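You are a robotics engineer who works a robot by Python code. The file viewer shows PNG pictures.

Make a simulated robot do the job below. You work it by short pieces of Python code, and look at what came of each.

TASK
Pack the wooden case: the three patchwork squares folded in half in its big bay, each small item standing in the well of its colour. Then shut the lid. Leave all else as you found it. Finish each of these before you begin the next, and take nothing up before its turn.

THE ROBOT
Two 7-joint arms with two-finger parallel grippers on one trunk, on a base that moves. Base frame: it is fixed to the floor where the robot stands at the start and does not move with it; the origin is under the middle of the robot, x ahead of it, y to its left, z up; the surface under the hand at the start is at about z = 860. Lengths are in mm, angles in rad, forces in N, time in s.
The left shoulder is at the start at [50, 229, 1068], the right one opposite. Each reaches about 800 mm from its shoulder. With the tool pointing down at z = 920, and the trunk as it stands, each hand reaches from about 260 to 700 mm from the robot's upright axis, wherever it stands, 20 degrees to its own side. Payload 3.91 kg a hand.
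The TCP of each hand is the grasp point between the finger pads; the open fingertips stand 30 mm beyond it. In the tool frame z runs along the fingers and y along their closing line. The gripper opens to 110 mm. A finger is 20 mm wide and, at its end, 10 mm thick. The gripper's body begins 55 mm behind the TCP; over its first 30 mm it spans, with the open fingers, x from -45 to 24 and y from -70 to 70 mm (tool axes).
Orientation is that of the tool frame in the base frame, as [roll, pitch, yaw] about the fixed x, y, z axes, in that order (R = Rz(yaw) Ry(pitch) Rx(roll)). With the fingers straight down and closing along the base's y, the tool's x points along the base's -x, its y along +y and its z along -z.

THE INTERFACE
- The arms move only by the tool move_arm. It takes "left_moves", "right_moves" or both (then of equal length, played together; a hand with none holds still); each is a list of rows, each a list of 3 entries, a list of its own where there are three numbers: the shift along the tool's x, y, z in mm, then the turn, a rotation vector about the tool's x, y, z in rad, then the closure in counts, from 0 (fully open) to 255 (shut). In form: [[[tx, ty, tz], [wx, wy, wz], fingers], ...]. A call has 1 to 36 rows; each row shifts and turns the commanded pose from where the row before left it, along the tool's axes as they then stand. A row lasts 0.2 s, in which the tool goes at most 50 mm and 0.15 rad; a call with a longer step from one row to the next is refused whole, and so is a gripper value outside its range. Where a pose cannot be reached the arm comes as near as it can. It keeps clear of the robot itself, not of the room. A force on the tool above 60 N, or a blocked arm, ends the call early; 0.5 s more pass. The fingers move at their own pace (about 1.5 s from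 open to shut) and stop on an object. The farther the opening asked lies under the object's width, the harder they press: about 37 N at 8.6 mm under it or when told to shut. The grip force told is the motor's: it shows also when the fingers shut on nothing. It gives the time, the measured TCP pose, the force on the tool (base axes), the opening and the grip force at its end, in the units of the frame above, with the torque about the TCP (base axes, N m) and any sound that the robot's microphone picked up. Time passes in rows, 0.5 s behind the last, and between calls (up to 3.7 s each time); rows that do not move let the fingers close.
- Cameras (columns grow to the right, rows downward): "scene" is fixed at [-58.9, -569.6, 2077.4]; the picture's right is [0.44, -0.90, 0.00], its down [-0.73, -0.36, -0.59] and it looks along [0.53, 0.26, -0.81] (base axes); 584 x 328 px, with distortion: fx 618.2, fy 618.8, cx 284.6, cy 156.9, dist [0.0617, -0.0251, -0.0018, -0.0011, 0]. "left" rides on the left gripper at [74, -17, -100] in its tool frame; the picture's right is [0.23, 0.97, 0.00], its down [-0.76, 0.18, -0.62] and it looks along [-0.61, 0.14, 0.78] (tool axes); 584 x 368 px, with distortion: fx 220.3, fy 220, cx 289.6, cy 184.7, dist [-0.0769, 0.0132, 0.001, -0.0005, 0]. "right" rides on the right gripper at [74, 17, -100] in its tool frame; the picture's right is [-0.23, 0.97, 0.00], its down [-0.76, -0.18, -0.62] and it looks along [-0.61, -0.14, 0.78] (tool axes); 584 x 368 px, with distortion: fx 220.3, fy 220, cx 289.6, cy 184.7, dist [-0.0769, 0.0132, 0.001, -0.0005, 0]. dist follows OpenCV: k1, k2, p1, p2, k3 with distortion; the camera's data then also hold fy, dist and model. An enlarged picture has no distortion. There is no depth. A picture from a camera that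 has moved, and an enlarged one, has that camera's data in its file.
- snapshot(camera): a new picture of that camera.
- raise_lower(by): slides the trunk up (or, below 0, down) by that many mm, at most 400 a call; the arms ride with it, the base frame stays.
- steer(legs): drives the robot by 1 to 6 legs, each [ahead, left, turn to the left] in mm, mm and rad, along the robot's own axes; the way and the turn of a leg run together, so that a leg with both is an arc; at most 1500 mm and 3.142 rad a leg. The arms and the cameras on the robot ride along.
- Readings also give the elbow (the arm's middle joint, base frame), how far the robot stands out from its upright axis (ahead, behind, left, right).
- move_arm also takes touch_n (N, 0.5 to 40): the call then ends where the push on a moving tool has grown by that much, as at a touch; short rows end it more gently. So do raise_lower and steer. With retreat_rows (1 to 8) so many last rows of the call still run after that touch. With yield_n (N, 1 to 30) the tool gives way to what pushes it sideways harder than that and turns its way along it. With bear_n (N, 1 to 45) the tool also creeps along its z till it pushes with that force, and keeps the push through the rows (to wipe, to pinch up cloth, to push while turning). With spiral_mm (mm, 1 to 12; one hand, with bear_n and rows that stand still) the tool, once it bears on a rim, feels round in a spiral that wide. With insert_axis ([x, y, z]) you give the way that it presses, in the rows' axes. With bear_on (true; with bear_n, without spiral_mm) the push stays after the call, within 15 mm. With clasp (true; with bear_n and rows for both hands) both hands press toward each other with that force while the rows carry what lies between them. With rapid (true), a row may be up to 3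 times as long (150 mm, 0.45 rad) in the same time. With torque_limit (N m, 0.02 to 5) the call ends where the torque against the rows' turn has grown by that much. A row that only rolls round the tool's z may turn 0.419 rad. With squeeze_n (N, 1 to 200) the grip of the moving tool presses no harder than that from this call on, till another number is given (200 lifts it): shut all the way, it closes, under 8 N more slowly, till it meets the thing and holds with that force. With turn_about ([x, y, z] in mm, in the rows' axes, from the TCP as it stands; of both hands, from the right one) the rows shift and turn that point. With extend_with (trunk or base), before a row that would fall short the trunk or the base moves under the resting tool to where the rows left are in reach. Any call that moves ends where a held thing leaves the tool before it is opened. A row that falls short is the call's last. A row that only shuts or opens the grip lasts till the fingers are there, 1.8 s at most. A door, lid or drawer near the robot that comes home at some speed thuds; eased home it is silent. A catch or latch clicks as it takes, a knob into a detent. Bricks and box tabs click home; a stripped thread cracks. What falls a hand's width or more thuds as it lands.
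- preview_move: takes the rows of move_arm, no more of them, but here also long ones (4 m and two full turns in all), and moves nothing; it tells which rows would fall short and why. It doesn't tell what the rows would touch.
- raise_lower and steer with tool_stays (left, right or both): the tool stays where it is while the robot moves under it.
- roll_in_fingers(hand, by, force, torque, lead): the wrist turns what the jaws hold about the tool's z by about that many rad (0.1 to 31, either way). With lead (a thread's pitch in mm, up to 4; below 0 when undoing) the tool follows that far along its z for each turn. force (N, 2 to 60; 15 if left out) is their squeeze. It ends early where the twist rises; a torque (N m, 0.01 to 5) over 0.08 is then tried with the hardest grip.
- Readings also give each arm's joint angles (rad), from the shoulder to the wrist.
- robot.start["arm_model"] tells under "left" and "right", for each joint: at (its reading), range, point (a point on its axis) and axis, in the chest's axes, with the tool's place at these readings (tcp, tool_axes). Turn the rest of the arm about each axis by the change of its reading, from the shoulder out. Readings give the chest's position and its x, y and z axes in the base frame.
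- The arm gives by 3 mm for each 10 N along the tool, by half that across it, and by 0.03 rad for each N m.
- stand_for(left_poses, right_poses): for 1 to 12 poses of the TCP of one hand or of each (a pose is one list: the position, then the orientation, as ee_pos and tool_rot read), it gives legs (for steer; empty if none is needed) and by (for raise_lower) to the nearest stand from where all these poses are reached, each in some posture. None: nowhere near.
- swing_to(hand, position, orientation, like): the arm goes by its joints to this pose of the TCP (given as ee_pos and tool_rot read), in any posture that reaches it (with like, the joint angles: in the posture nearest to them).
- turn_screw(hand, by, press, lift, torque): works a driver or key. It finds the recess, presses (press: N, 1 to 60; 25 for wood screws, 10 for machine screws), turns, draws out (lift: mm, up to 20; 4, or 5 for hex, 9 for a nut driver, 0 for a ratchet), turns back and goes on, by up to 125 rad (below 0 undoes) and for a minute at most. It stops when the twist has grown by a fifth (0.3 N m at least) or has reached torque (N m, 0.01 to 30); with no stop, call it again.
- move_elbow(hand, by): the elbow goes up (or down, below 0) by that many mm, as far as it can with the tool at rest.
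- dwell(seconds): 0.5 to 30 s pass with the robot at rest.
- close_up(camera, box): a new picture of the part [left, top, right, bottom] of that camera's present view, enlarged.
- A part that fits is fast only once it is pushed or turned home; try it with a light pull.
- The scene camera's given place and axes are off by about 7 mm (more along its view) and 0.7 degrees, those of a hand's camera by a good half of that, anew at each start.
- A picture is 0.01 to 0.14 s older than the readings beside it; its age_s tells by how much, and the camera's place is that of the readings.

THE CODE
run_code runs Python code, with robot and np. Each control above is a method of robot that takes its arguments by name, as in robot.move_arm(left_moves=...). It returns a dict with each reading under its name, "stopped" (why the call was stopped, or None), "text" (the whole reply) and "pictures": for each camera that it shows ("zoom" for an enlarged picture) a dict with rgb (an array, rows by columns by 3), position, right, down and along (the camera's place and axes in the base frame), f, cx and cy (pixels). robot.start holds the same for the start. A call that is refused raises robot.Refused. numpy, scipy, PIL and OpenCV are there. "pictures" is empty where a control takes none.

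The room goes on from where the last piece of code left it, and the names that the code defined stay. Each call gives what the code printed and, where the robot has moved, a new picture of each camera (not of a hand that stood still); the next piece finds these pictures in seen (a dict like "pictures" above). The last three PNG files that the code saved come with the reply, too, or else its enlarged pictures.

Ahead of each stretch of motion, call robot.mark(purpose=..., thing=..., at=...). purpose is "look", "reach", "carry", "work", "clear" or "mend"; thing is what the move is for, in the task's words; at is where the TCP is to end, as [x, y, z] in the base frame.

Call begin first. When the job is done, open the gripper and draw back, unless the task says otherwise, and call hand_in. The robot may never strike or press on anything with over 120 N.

Request:
begin()

```text
The code runs in /workdir/runs/start0.
t: 0.0
left_ee_pos: [416.9, -23.0, 1229.2]
left_tool_rot: [-3.14, 0.004, -3.138]
left_force: [0.0, 0.0, 0.0]
left_torque: [0.0, 0.0, 0.0]
left_opening: 110.0
left_finger_force: 0.1
left_joint angles: [2.55, -0.066, -2.032, 0.904, 2.623, -1.85, 0.887]
left_elbow: [229.0, 190.0, 1319.1]
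right_ee_pos: [317.4, -365.4, 1270.7]
right_tool_rot: [3.138, 0.001, 3.14]
right_force: [0.0, 0.0, 0.0]
right_torque: [0.0, 0.0, 0.0]
right_opening: 110.0
right_finger_force: 0.1
right_joint angles: [0.051, 2.487, 0.401, 1.388, -0.634, 2.005, -2.923]
right_elbow: [56.0, -411.0, 1319.1]
trunk travel left (down, up): [-288.0, 215.0]
robot x, y, heading: [3.1, 0.1, -0.001]
stands out: [460.0, 300.0, 300.0, 480.0]
chest position: [0.0, -0.0, 1068.0]
chest axes: [[1.0, 0.0, 0.0], [0.0, 1.0, 0.0], [0.0, 0.0, 1.0]]
at 0 s; pictures: scene, right, left
```

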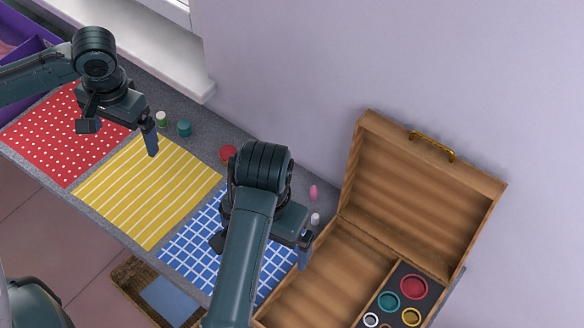

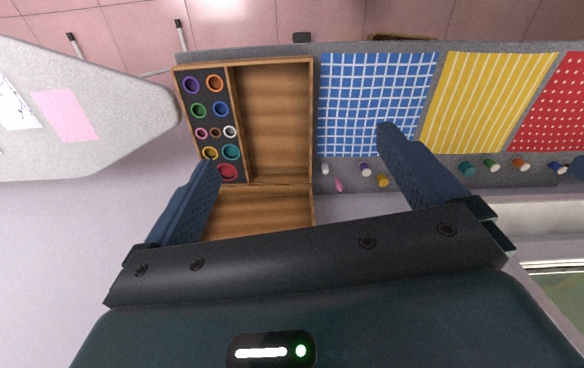

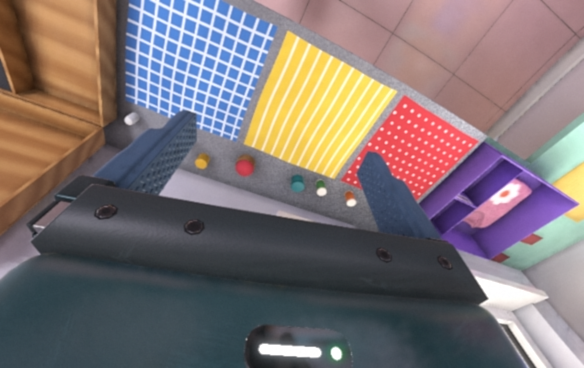

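```python
import json
print(robot.start.keys())
for c,p in robot.start['pictures'].items():
    print(c,{k:(v if k!='rgb' else v.shape) for k,v in p.items()})
print(json.dumps(robot.start['arm_model'],default=lambda x: np.array(x).tolist()))
from PIL import Image
def save(p,name,s=1):
    im=Image.fromarray(p['rgb']); 
    if s!=1: im=im.resize((im.width*s,im.height*s),Image.LANCZOS)
    im.save(name)
Z={}
Z['r1']=robot.close_up(camera='right',box=[160,40,360,220])['pictures']['zoom']
Z['r2']=robot.close_up(camera='right',box=[300,30,584,220])['pictures']['zoom']
Z['l1']=robot.close_up(camera='left',box=[110,60,400,240])['pictures']['zoom']
for k,p in Z.items(): print(k,{k:(v if k!='rgb' else v.shape) for k,v in p.items()})
```

```text
dict_keys(['stopped', 'text', 't', 'left_ee_pos', 'left_tool_rot', 'left_force', 'left_torque', 'left_opening', 'left_finger_force', 'left_joint angles', 'left_elbow', 'right_ee_pos', 'right_tool_rot', 'right_force', 'right_torque', 'right_opening', 'right_finger_force', 'right_joint angles', 'right_elbow', 'trunk travel left (down, up)', 'robot x, y, heading', 'stands out', 'chest position', 'chest axes', 'pictures', 'arm_model'])
scene {'position': array([ -58.9, -569.6, 2077.4]), 'right': array([ 0.4409, -0.8976,  0.    ]), 'down': array([-0.7275, -0.3573, -0.5858]), 'along': array([ 0.5258,  0.2582, -0.8105]), 'f': 618.2, 'cx': 284.6, 'cy': 156.9, 'fy': 618.8, 'dist': array([ 0.0617, -0.0251, -0.0018, -0.0011,  0.    ]), 'model': 'radial', 'age_s': 0.11, 'rgb': (328, 584, 3)}
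right {'position': array([ 244.3, -348. , 1371.1]), 'right': array([0.2274, 0.9738, 0.0039]), 'down': array([ 0.7601, -0.1801,  0.6244]), 'along': array([ 0.6086, -0.139 , -0.7811]), 'f': 220.3, 'cx': 289.6, 'cy': 184.7, 'fy': 220.0, 'dist': array([-0.0769,  0.0132,  0.001 , -0.0005,  0.    ]), 'model': 'radial', 'age_s': 0.099, 'rgb': (368, 584, 3)}
left {'position': array([ 342.8,  -40.3, 1329.7]), 'right': array([-0.2307,  0.973 , -0.0033]), 'down': array([0.7581, 0.1818, 0.6262]), 'along': array([ 0.61  ,  0.142 , -0.7796]), 'f': 220.3, 'cx': 289.6, 'cy': 184.7, 'fy': 220.0, 'dist': array([-0.0769,  0.0132,  0.001 , -0.0005,  0.    ]), 'model': 'radial', 'age_s': 0.106, 'rgb': (368, 584, 3)}
{"left": {"at": [2.5501, -0.0672, -2.03191, 0.90321, 2.62271, -1.85005, 0.88733], "range": [[-1.15192, 2.96706], [-0.40143, 2.56563], [-2.56563, 2.56563], [0.03491, 2.51327], [-2.86234, 2.86234], [-2.00713, 2.00713], [-3.00197, 3.00197]], "point": [[50.0, 164.6, 0.0], [50.0, 229.0, 0.0], [101.7, 222.8, 77.0], [229.2, 190.3, 250.8], [292.1, 129.0, 294.3], [416.2, -22.6, 351.1], [416.4, -22.7, 296.1]], "axis": [[0.0, -1.0, 0.0], [-0.8301, 0.0, 0.5576], [-0.5563, 0.0671, -0.8282], [0.7601, 0.4439, -0.4746], [-0.6082, 0.7432, -0.2788], [-0.7736, -0.6337, -0.0018], [-0.0035, 0.0014, 1.0]], "slides": [false, false, false, false, false, false, false], "tcp": [416.9, -22.9, 161.1], "tool_axes": [[-1.0, -0.0028, -0.0035], [-0.0028, 1.0, -0.0014], [0.0035, -0.0014, -1.0]]}, "right": {"at": [0.04992, 2.48727, 0.40108, 1.38823, -0.63408, 2.00486, -2.9229], "range": [[-1.15192, 2.96706], [-0.40143, 2.56563], [-2.56563, 2.56563], [0.03491, 2.51327], [-2.86234, 2.86234], [-2.00713, 2.00713], [-3.00197, 3.00197]], "point": [[50.0, -164.6, 0.0], [50.0, -229.0, 0.0], [46.3, -285.6, 73.7], [55.9, -411.5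, 251.3], [136.8, -405.9, 306.5], [317.4, -366.3, 392.7], [317.4, -366.1, 337.7]], "axis": [[0.0, -1.0, 0.0], [-0.9988, 0.0, -0.05], [-0.0397, -0.6086, 0.7925], [-0.418, 0.7305, 0.5401], [0.8853, 0.1941, 0.4225], [-0.2159, 0.9764, 0.0039], [0.0013, 0.0042, -1.0]], "slides": [false, false, false, false, false, false, false], "tcp": [317.6, -365.5, 202.7], "tool_axes": [[-1.0, 0.001, -0.0013], [0.001, 1.0, 0.0042], [0.0013, 0.0042, -1.0]]}}
r1 {'position': array([ 244.3, -348. , 1371.1]), 'right': array([0.2274, 0.9738, 0.0039]), 'down': array([ 0.7601, -0.1801,  0.6244]), 'along': array([ 0.6086, -0.139 , -0.7811]), 'f': 430.9, 'cx': 354.5, 'cy': 301.3, 'age_s': 0.099, 'rgb': (372, 584, 3)}
r2 {'position': array([ 244.3, -348. , 1371.1]), 'right': array([0.2274, 0.9738, 0.0039]), 'down': array([ 0.7601, -0.1801,  0.6244]), 'along': array([ 0.6086, -0.139 , -0.7811]), 'f': 381.6, 'cx': 1.4, 'cy': 304.4, 'age_s': 0.099, 'rgb': (372, 584, 3)}
l1 {'position': array([ 342.8,  -40.3, 1329.7]), 'right': array([-0.2307,  0.973 , -0.0033]), 'down': array([0.7581, 0.1818, 0.6262]), 'along': array([ 0.61  ,  0.142 , -0.7796]), 'f': 416.6, 'cx': 365.2, 'cy': 258.4, 'age_s': 0.106, 'rgb': (372, 584, 3)}
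at 0 s; pictures: 002_zoom.png, 003_zoom.png, 004_zoom.png
```

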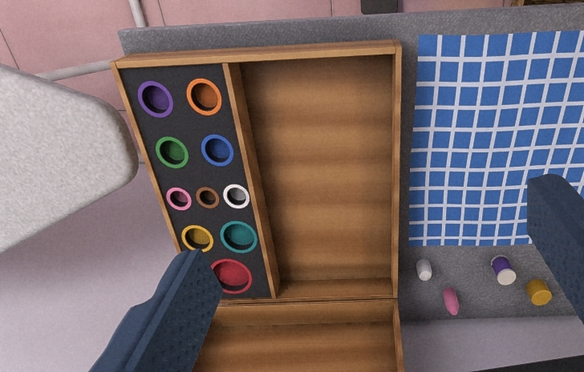

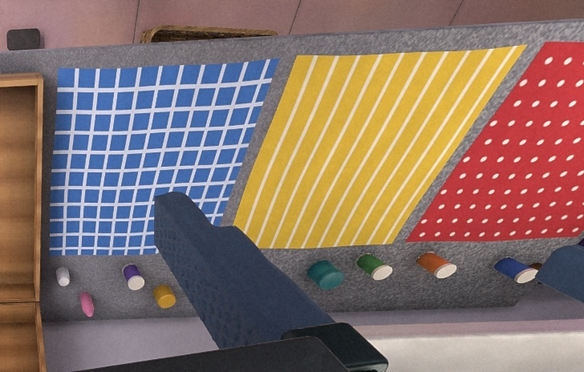

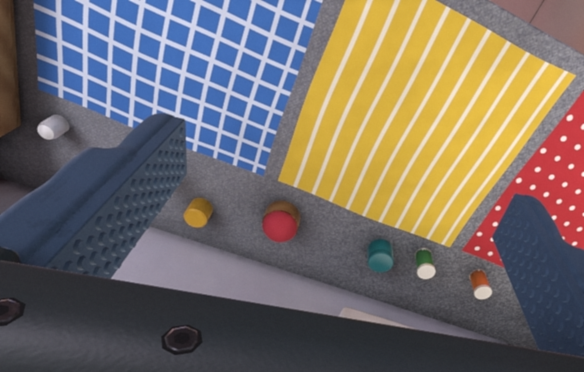

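```python
import cv2
from scipy.spatial.transform import Rotation as Rot
np.set_printoptions(precision=1,suppress=True,linewidth=150)
def ray(p,u,v):
    fx=p['f']; fy=p.get('fy',fx)
    if 'dist' in p and p['dist'] is not None:
        K=np.array([[fx,0,p['cx']],[0,fy,p['cy']],[0,0,1.]])
        xy=cv2.undistortPointsIter(np.array([[[u,v]]],float),K,np.array(p['dist'],float),None,None,(3,100,1e-9))[0,0]
    else:
        xy=np.array([(u-p['cx'])/fx,(v-p['cy'])/fy])
    d=xy[0]*np.array(p['right'])+xy[1]*np.array(p['down'])+np.array(p['along'])
    return np.array(p['position'],float),d/np.linalg.norm(d)
def onz(p,u,v,z):
    o,d=ray(p,u,v); return o+d*(z-o[2])/d[2]
def proj(p,X):
    X=np.array(X,float)-np.array(p['position'])
    x=X@np.array(p['right']);y=X@np.array(p['down']);z=X@np.array(p['along'])
    x/=z;y/=z
    if 'dist' in p and p['dist'] is not None:
        k1,k2,p1,p2,k3=p['dist']; r2=x*x+y*y; s=1+k1*r2+k2*r2*r2+k3*r2**3
        x,y=x*s+2*p1*x*y+p2*(r2+2*x*x),y*s+p1*(r2+2*y*y)+2*p2*x*y
    return np.array([p['cx']+p['f']*x,p['cy']+p.get('fy',p['f'])*y]).T
def tri(*obs):
    A=np.zeros((3,3));b=np.zeros(3);rs=[]
    for p,u,v in obs:
        o,d=ray(p,u,v);M=np.eye(3)-np.outer(d,d);A+=M;b+=M@o;rs.append((o,M))
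    X=np.linalg.solve(A,b)
    return X,np.array([np.linalg.norm(M@(X-o)) for o,M in rs])
def ortho(p,z,x0,x1,y0,y1,s=2.0,grid=50):
    # picture: up = +x, left = +y
    xs=np.arange(x1,x0,-1/s);ys=np.arange(y1,y0,-1/s)
    X,Y=np.meshgrid(xs,ys,indexing='ij')
    P=np.stack([X.ravel(),Y.ravel(),np.full(X.size,z)],1)
    uv=proj(p,P).reshape(X.shape+(2,)).astype(np.float32)
    im=cv2.remap(p['rgb'],uv[...,0],uv[...,1],cv2.INTER_CUBIC)
    im=np.ascontiguousarray(im)
    if grid:
        for x in range(int(np.ceil(x0/grid))*grid,int(x1)+1,grid):
            r=int(round((x1-x)*s)); cv2.line(im,(0,r),(12,r),(0,255,0),1);cv2.putText(im,str(x),(14,r+4),0,0.4,(0,255,0),1)
            for y in range(int(np.ceil(y0/grid))*grid,int(y1)+1,grid):
                c=int(round((y1-y)*s)); cv2.drawMarker(im,(c,r),(0,255,0),0,7,1)
        for y in range(int(np.ceil(y0/grid))*grid,int(y1)+1,grid):
            c=int(round((y1-y)*s)); cv2.putText(im,str(y),(c-14,12),0,0.4,(0,255,0),1)
    return im
def sv(im,name): Image.fromarray(im).save(name)
def zoom(cam,box): return robot.close_up(camera=cam,box=box)['pictures']['zoom']
Z['s1']=zoom('scene',[130,90,290,180])
Z['s2']=zoom('scene',[240,160,460,328])
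Z['s3']=zoom('scene',[320,90,530,230])
```

```text
at 0 s; pictures: 005_zoom.png, 006_zoom.png, 007_zoom.png
```

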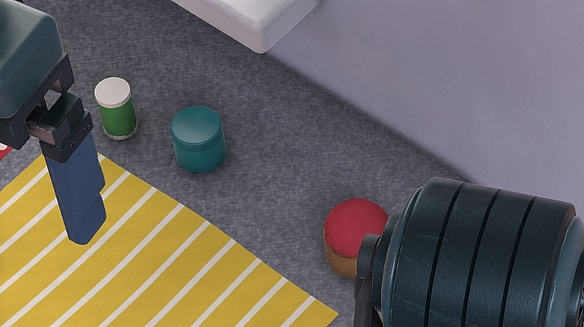

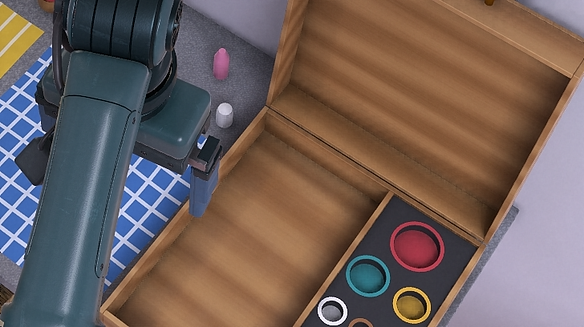

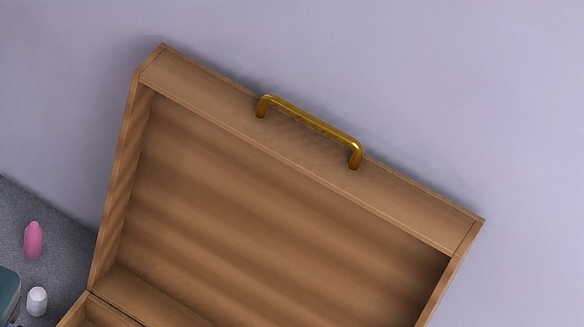

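```python
S0=robot.start['pictures']
for c in ['scene','right','left']:
    sv(ortho(S0[c],860,250,850,-750,750,s=1.0),f'o_{c}.png')
```

```text
at 0 s; pictures: o_scene.png, o_right.png, o_left.png
```

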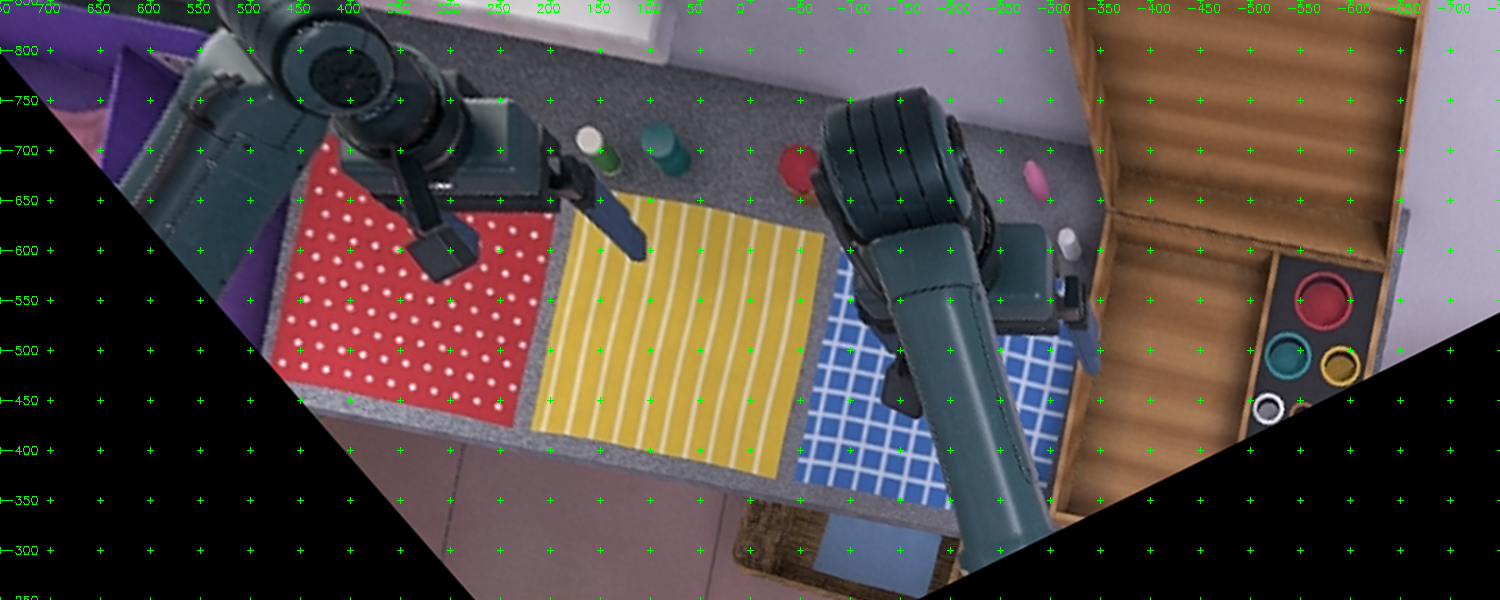

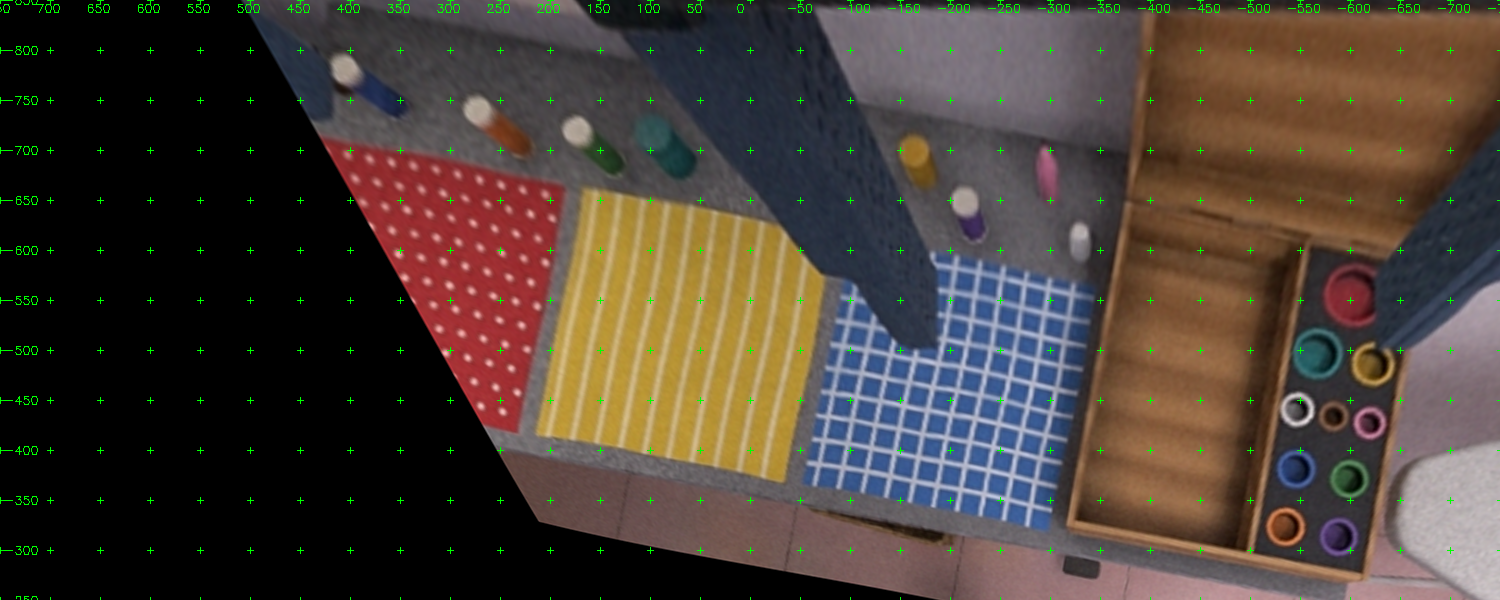

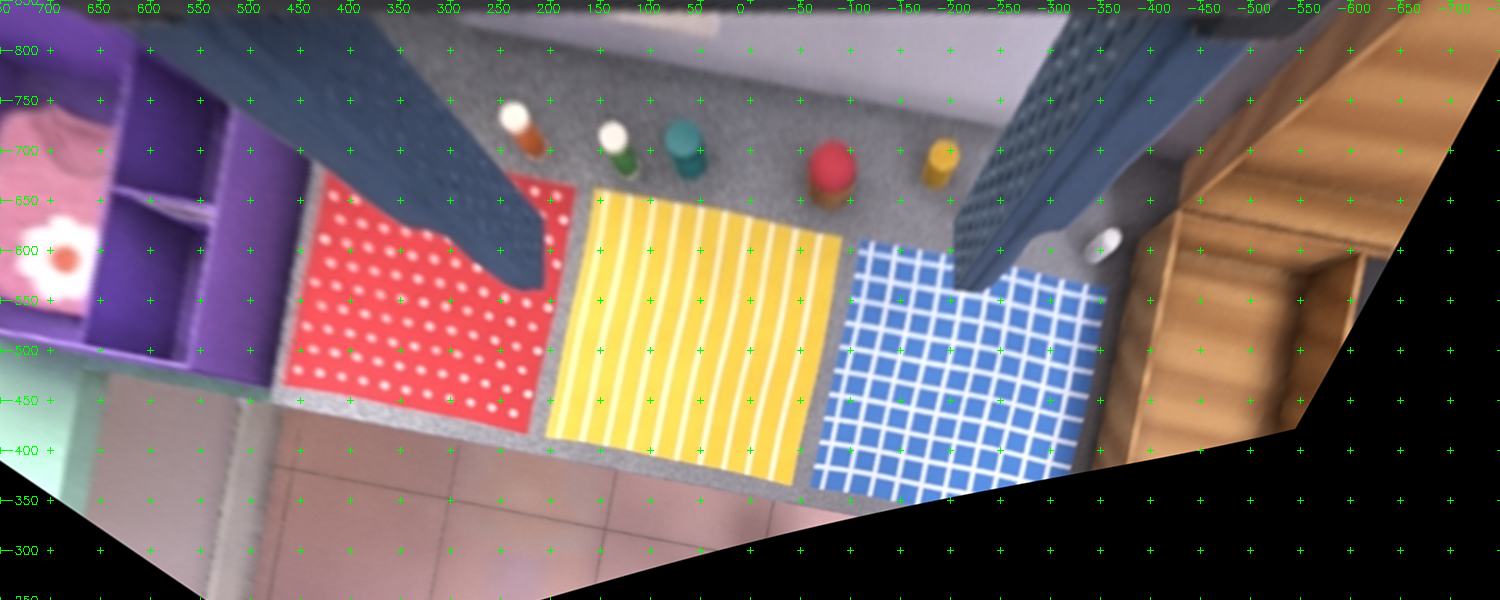

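```python
Z['rc1']=zoom('right',[165,45,325,125])
Z['rc2']=zoom('right',[185,120,335,215])
Z['lc1']=zoom('left',[0,0,160,160])
for k in ['rc1','rc2','lc1']: save(Z[k],k+'.png',2)
```

```text
at 0 s; pictures: rc1.png, rc2.png, lc1.png
```

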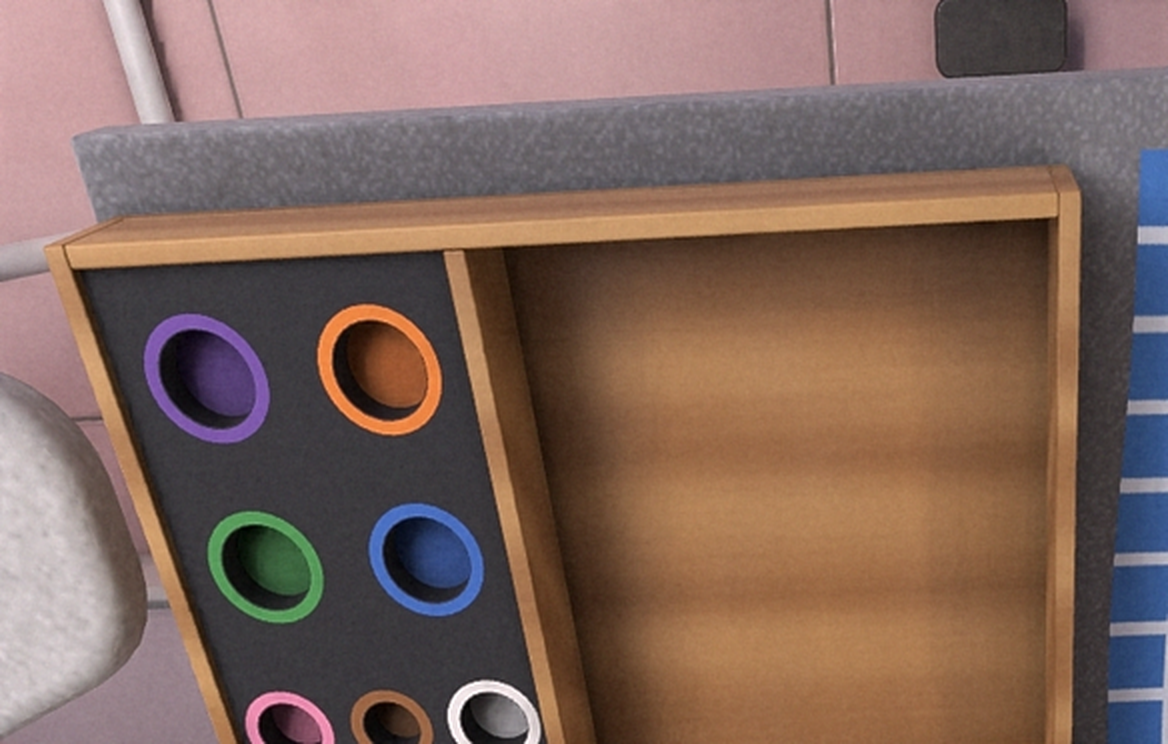

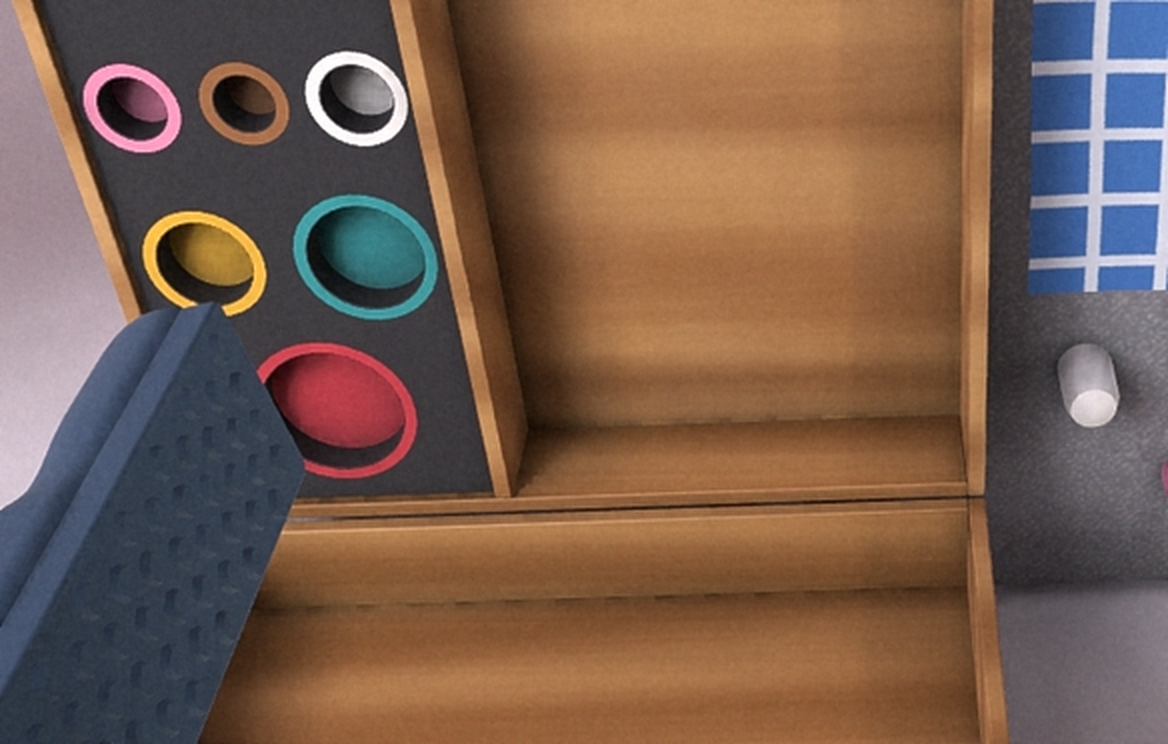

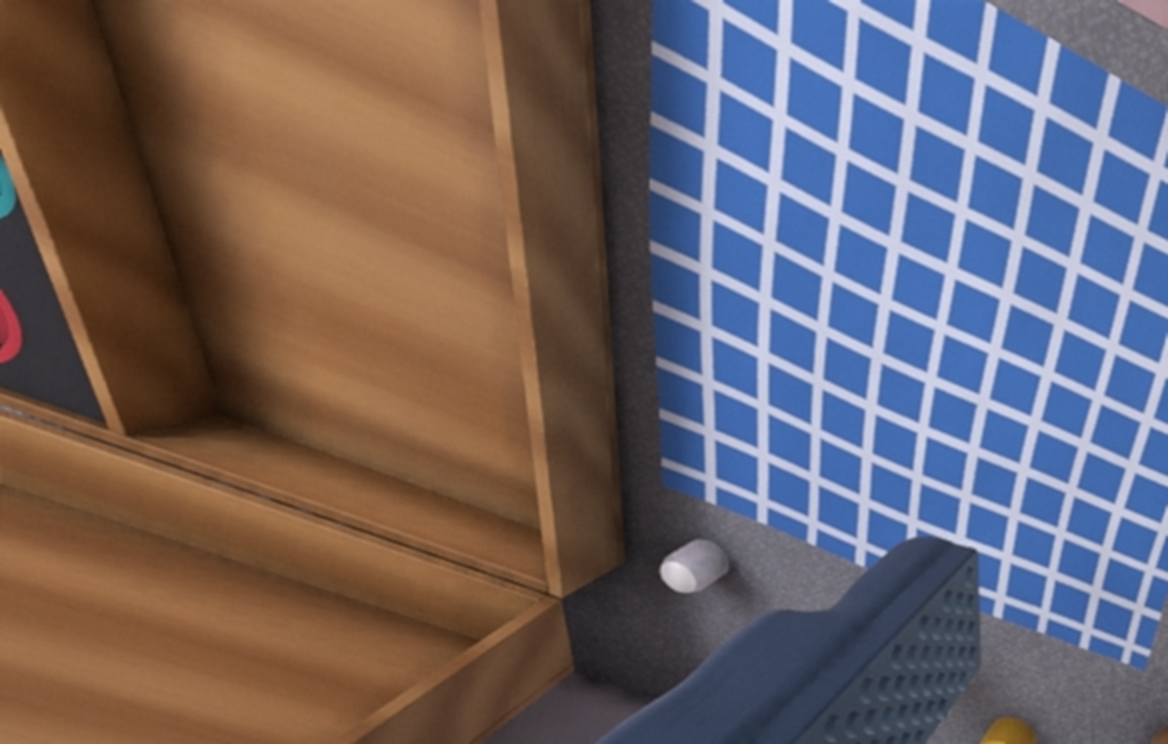

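```python
Z['sc1']=zoom('scene',[310,195,480,328])
Z['sc2']=zoom('scene',[235,230,385,328])
Z['sc3']=zoom('scene',[330,95,520,225])
for k in ['sc1','sc2','sc3']: save(Z[k],k+'.png',2)
```

```text
at 0 s; pictures: sc1.png, sc2.png, sc3.png
```

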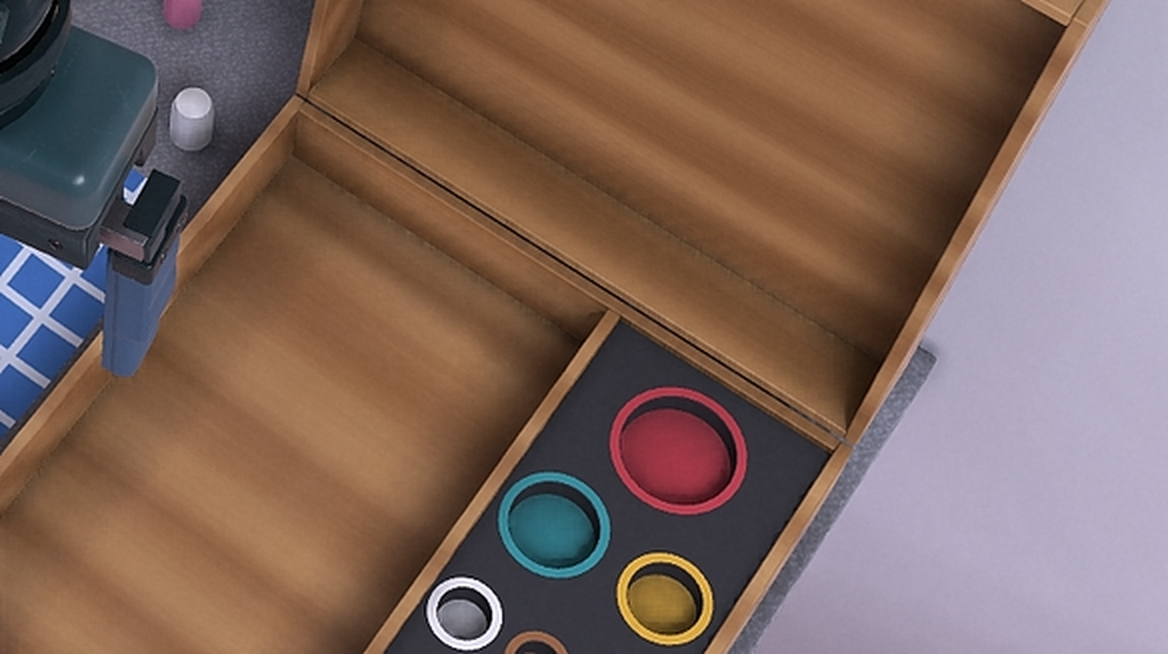

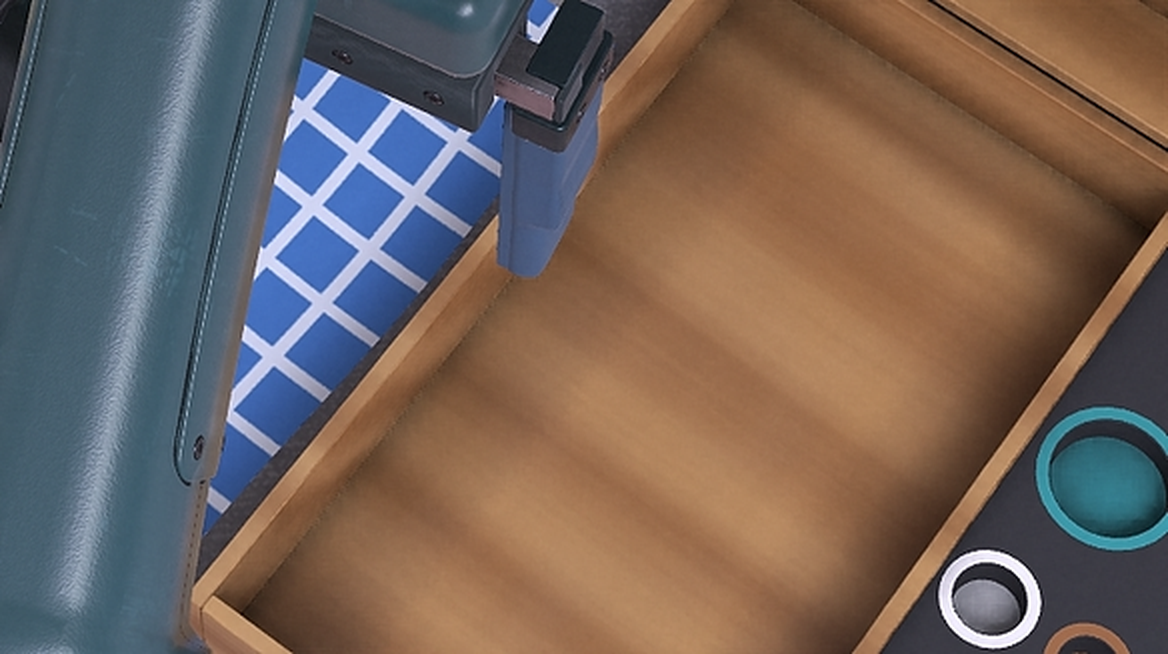

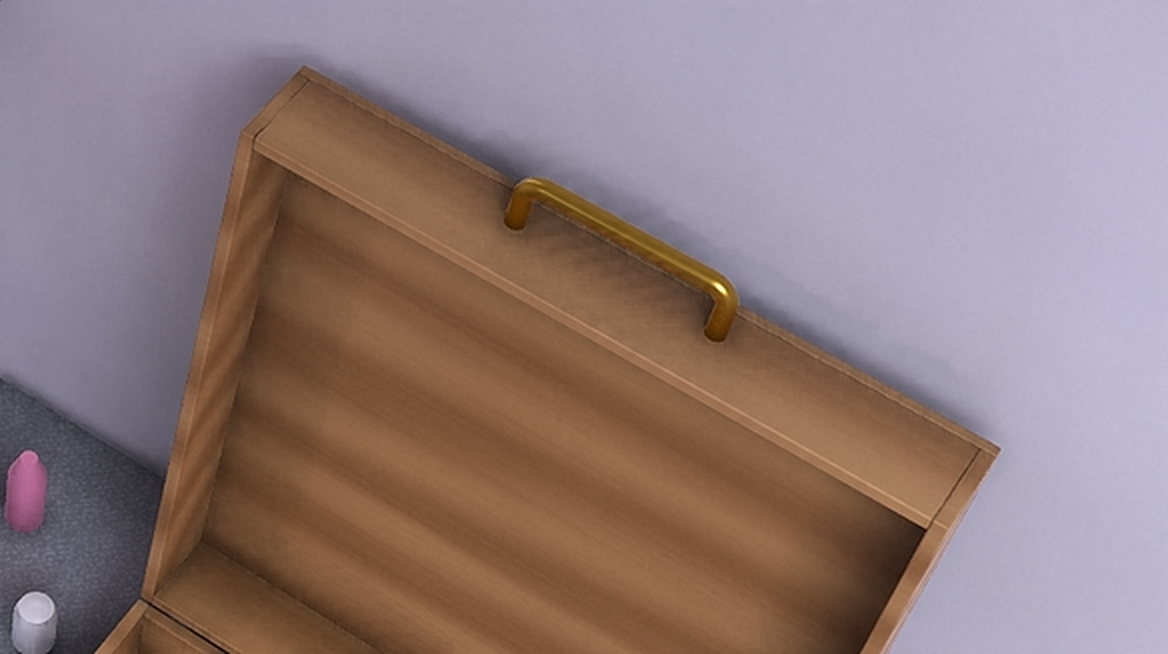

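```python
def o2(k,u,v,s=2): return (Z[k],(u+.5)/s-.5,(v+.5)/s-.5)
pts={
'back-left top outer':[o2('rc2',984,494),o2('lc1',561,596),o2('sc1',295,97)],
'divider back top':[o2('rc2',504,496),o2('lc1',118,432),o2('sc1',612,316)],
'front-left top outer':[o2('rc1',1080,190),o2('sc2',191,607)],
'white top':[o2('rc2',1093,406),o2('lc1',678,574),o2('sc1',192,102)],
'bay back right floor':[o2('rc2',528,428),o2('lc1',219,415)],
'blue far right':[o2('rc2',1028,293),o2('lc1',663,486)],
'white well':[o2('rc2',356,98),o2('sc1',464,613)],
'teal well':[o2('rc2',366,257),o2('sc1',554,524)],
}
for k,v in pts.items(): print(k,*tri(*v), ' hand-only', tri(*v[:2])[0])
for k,u,v in [('rc1',1080,190),('rc1',46,246),('rc1',455,252),('rc2',984,494),('rc2',504,496)]:
    print(k,u,v,[onz(*o2(k,u,v),z) for z in (915,925)])
print('bottom front left', onz(*o2('rc1',1066,166),860),'bottom front right',onz(*o2('rc1',114,218),860))
print('left cam bottom back-left',onz(*o2('lc1',625,560),860))
```

```text
back-left top outer [ 597.2 -370.6  928.1] [1.  0.3 1.2]  hand-only [ 597.4 -371.3  927. ]
divider back top [ 560.3 -529.   928. ] [0.9 0.5 0.6]  hand-only [ 559.4 -527.5  929.6]
front-left top outer [ 314.  -317.5  921.7] [2.5 2.5]  hand-only [ 314.  -317.5  921.7]
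white top [ 585.1 -328.5  907.9] [2.2 0.9 2.7]  hand-only [ 585.9 -330.1  904.7]
bay back right floor [ 560.7 -524.8  890.9] [0.8 0.8]  hand-only [ 560.7 -524.8  890.9]
blue far right [ 554.2 -344.8  877.8] [0.5 0.5]  hand-only [ 554.2 -344.8  877.8]
white well [ 416.1 -521.4  923.9] [0.7 0.7]  hand-only [ 416.1 -521.4  923.9]
teal well [ 466.8 -539.9  921.6] [0.2 0.2]  hand-only [ 466.8 -539.9  921.6]
rc1 1080 190 [array([ 316.8, -318.8,  915. ]), array([ 315.2, -319.5,  925. ])]
rc1 46 246 [array([ 267.2, -586.8,  915. ]), array([ 266.7, -581.5,  925. ])]
rc1 455 252 [array([ 293.1, -482.3,  915. ]), array([ 292.1, -479.4,  925. ])]
rc2 984 494 [array([ 606.7, -371.9,  915. ]), array([ 598.8, -371.4,  925. ])]
rc2 504 496 [array([ 569.4, -533.3,  915. ]), array([ 562.3, -529.3,  925. ])]
bottom front left [ 318.7 -318.3  860. ] bottom front right [ 268.1 -592.   860. ]
left cam bottom back-left [ 609.7 -386.5  860. ]
at 0 s; pictures: none, as the robot has not moved
```

```python
Z['l2']=zoom('left',[200,0,420,140])
Z['l3']=zoom('left',[180,110,400,230])
Z['l4']=zoom('left',[330,75,520,220])
for k in ['l2','l3','l4']: save(Z[k],k+'.png',2)
```

```text
at 0 s; pictures: l2.png, l3.png, l4.png
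```

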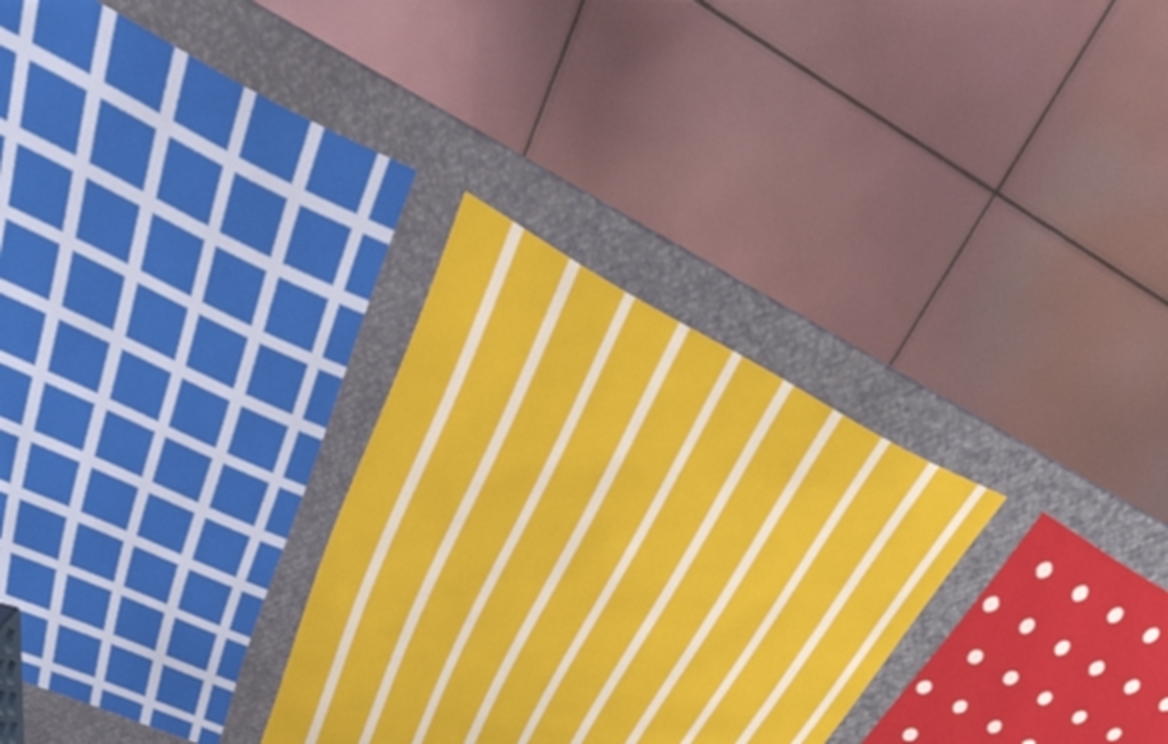

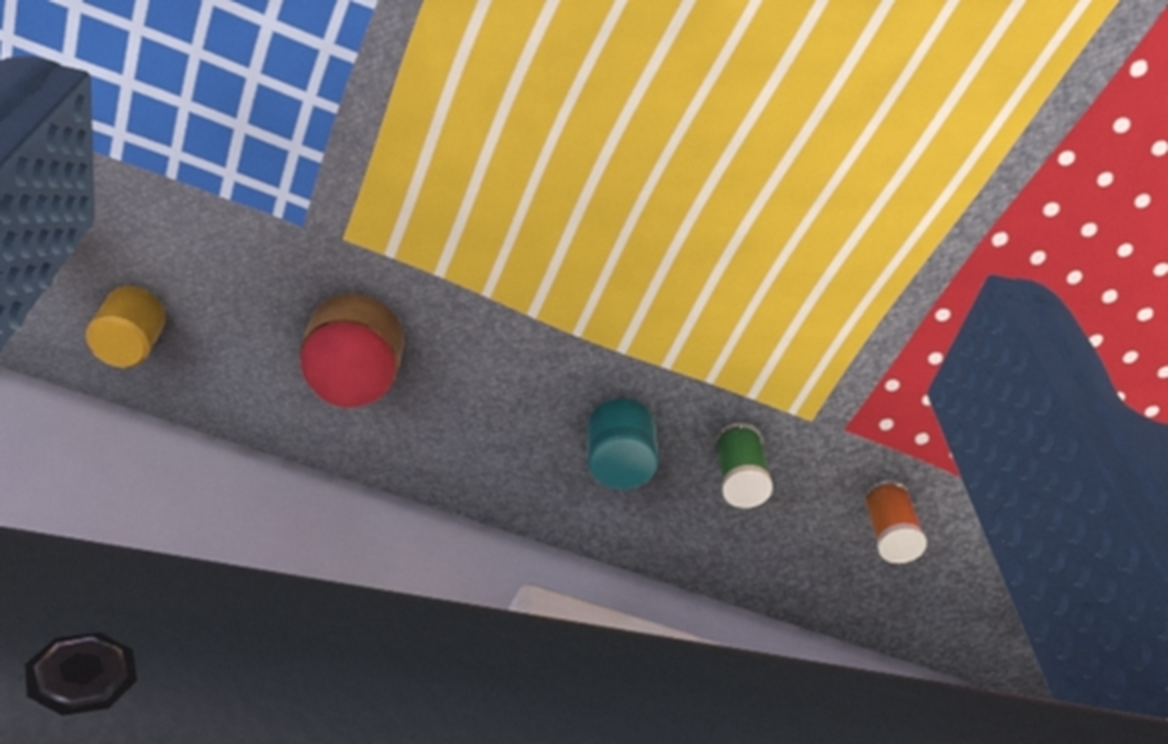

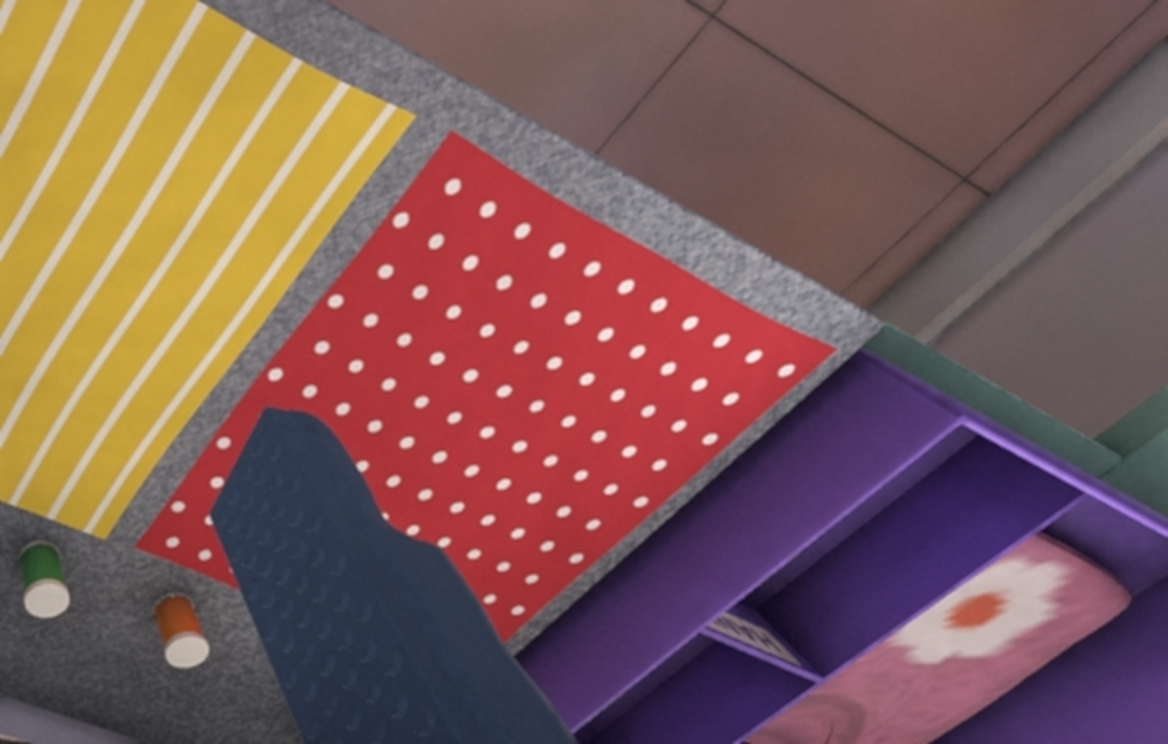

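```python
Z['r3']=zoom('right',[305,40,465,130])
Z['r4']=zoom('right',[410,110,584,200])
Z['r5']=zoom('right',[440,30,584,120])
for k in ['r3','r4','r5']: save(Z[k],k+'.png',2)
```

```text
at 0 s; pictures: r3.png, r4.png, r5.png
```

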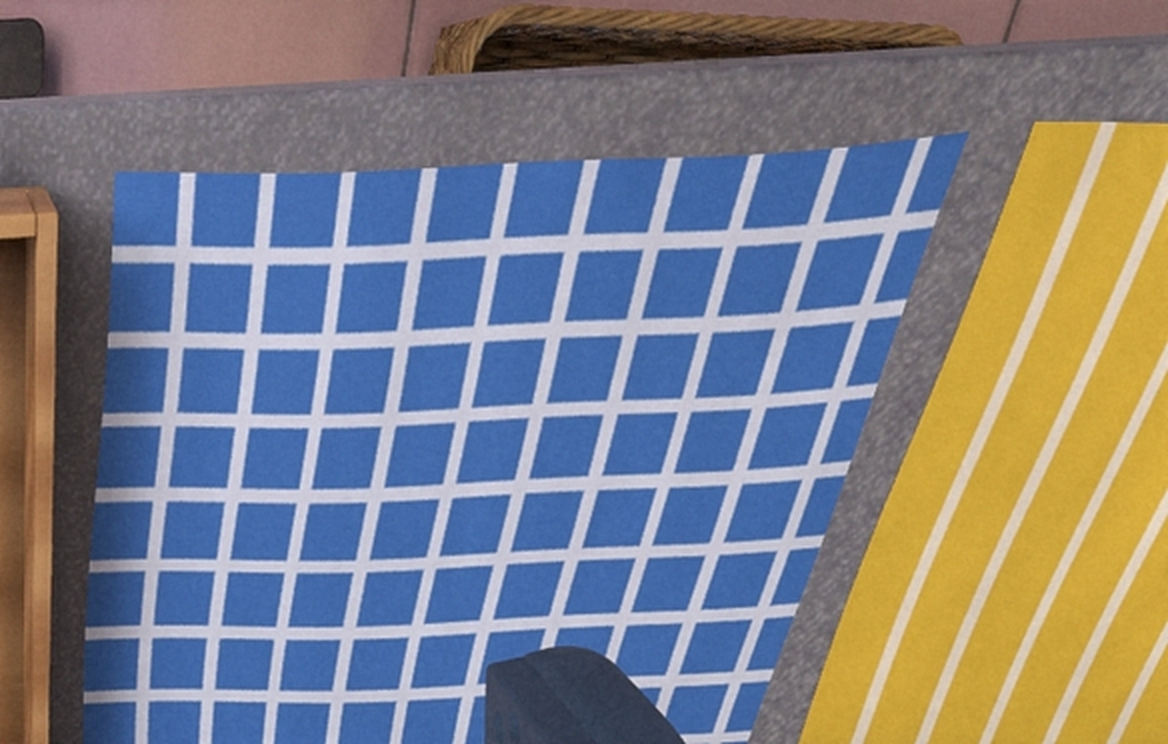

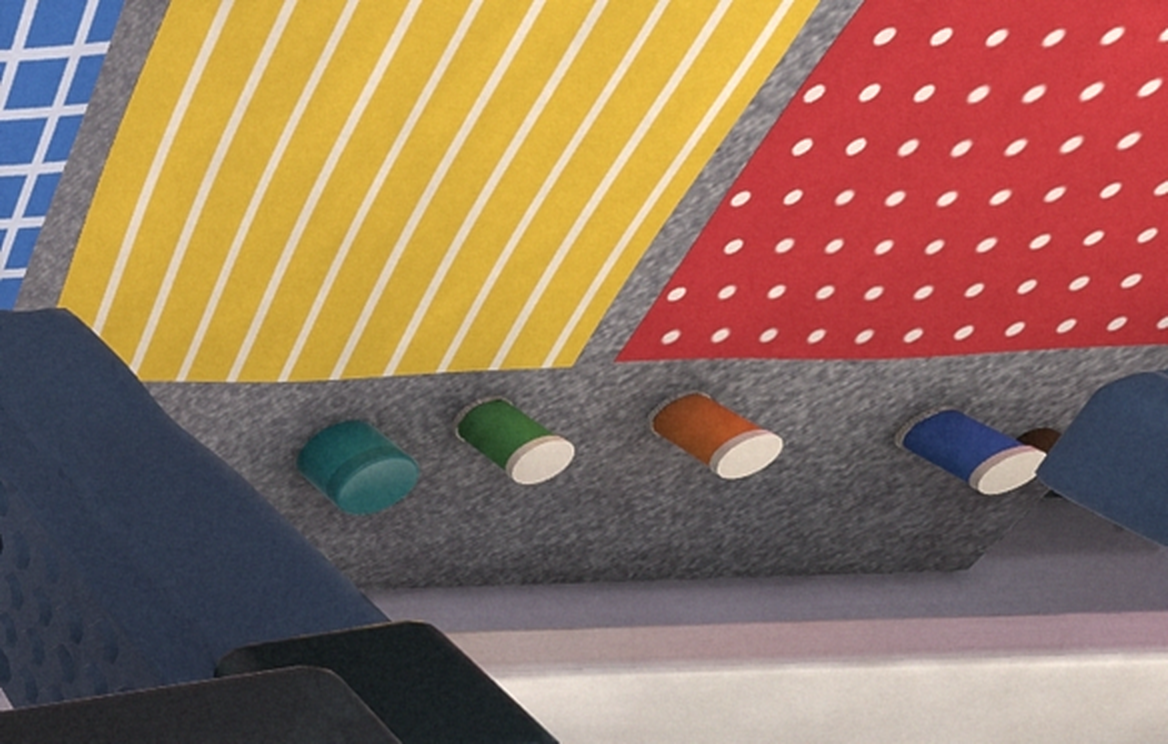

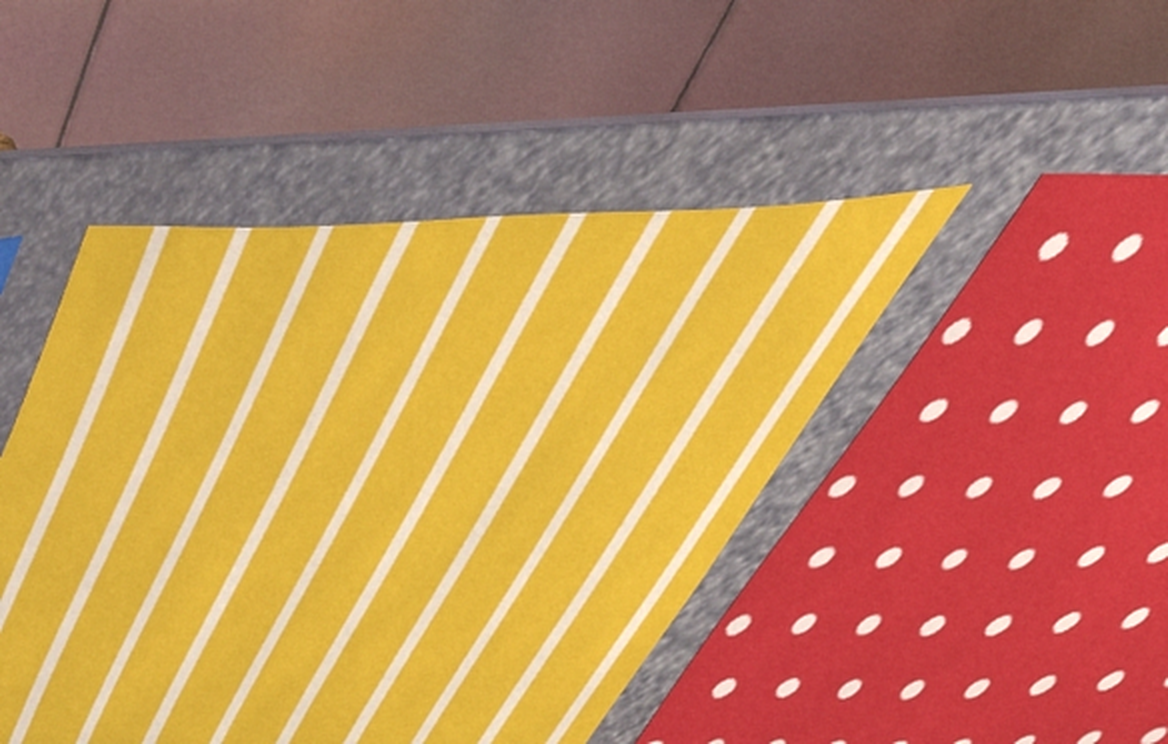

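```python
Z['s4']=zoom('scene',[0,120,200,270])
Z['s5']=zoom('scene',[110,100,260,200])
for k in ['s4','s5']: save(Z[k],k+'.png',2)
```

```text
at 0 s; pictures: s4.png, s5.png
```

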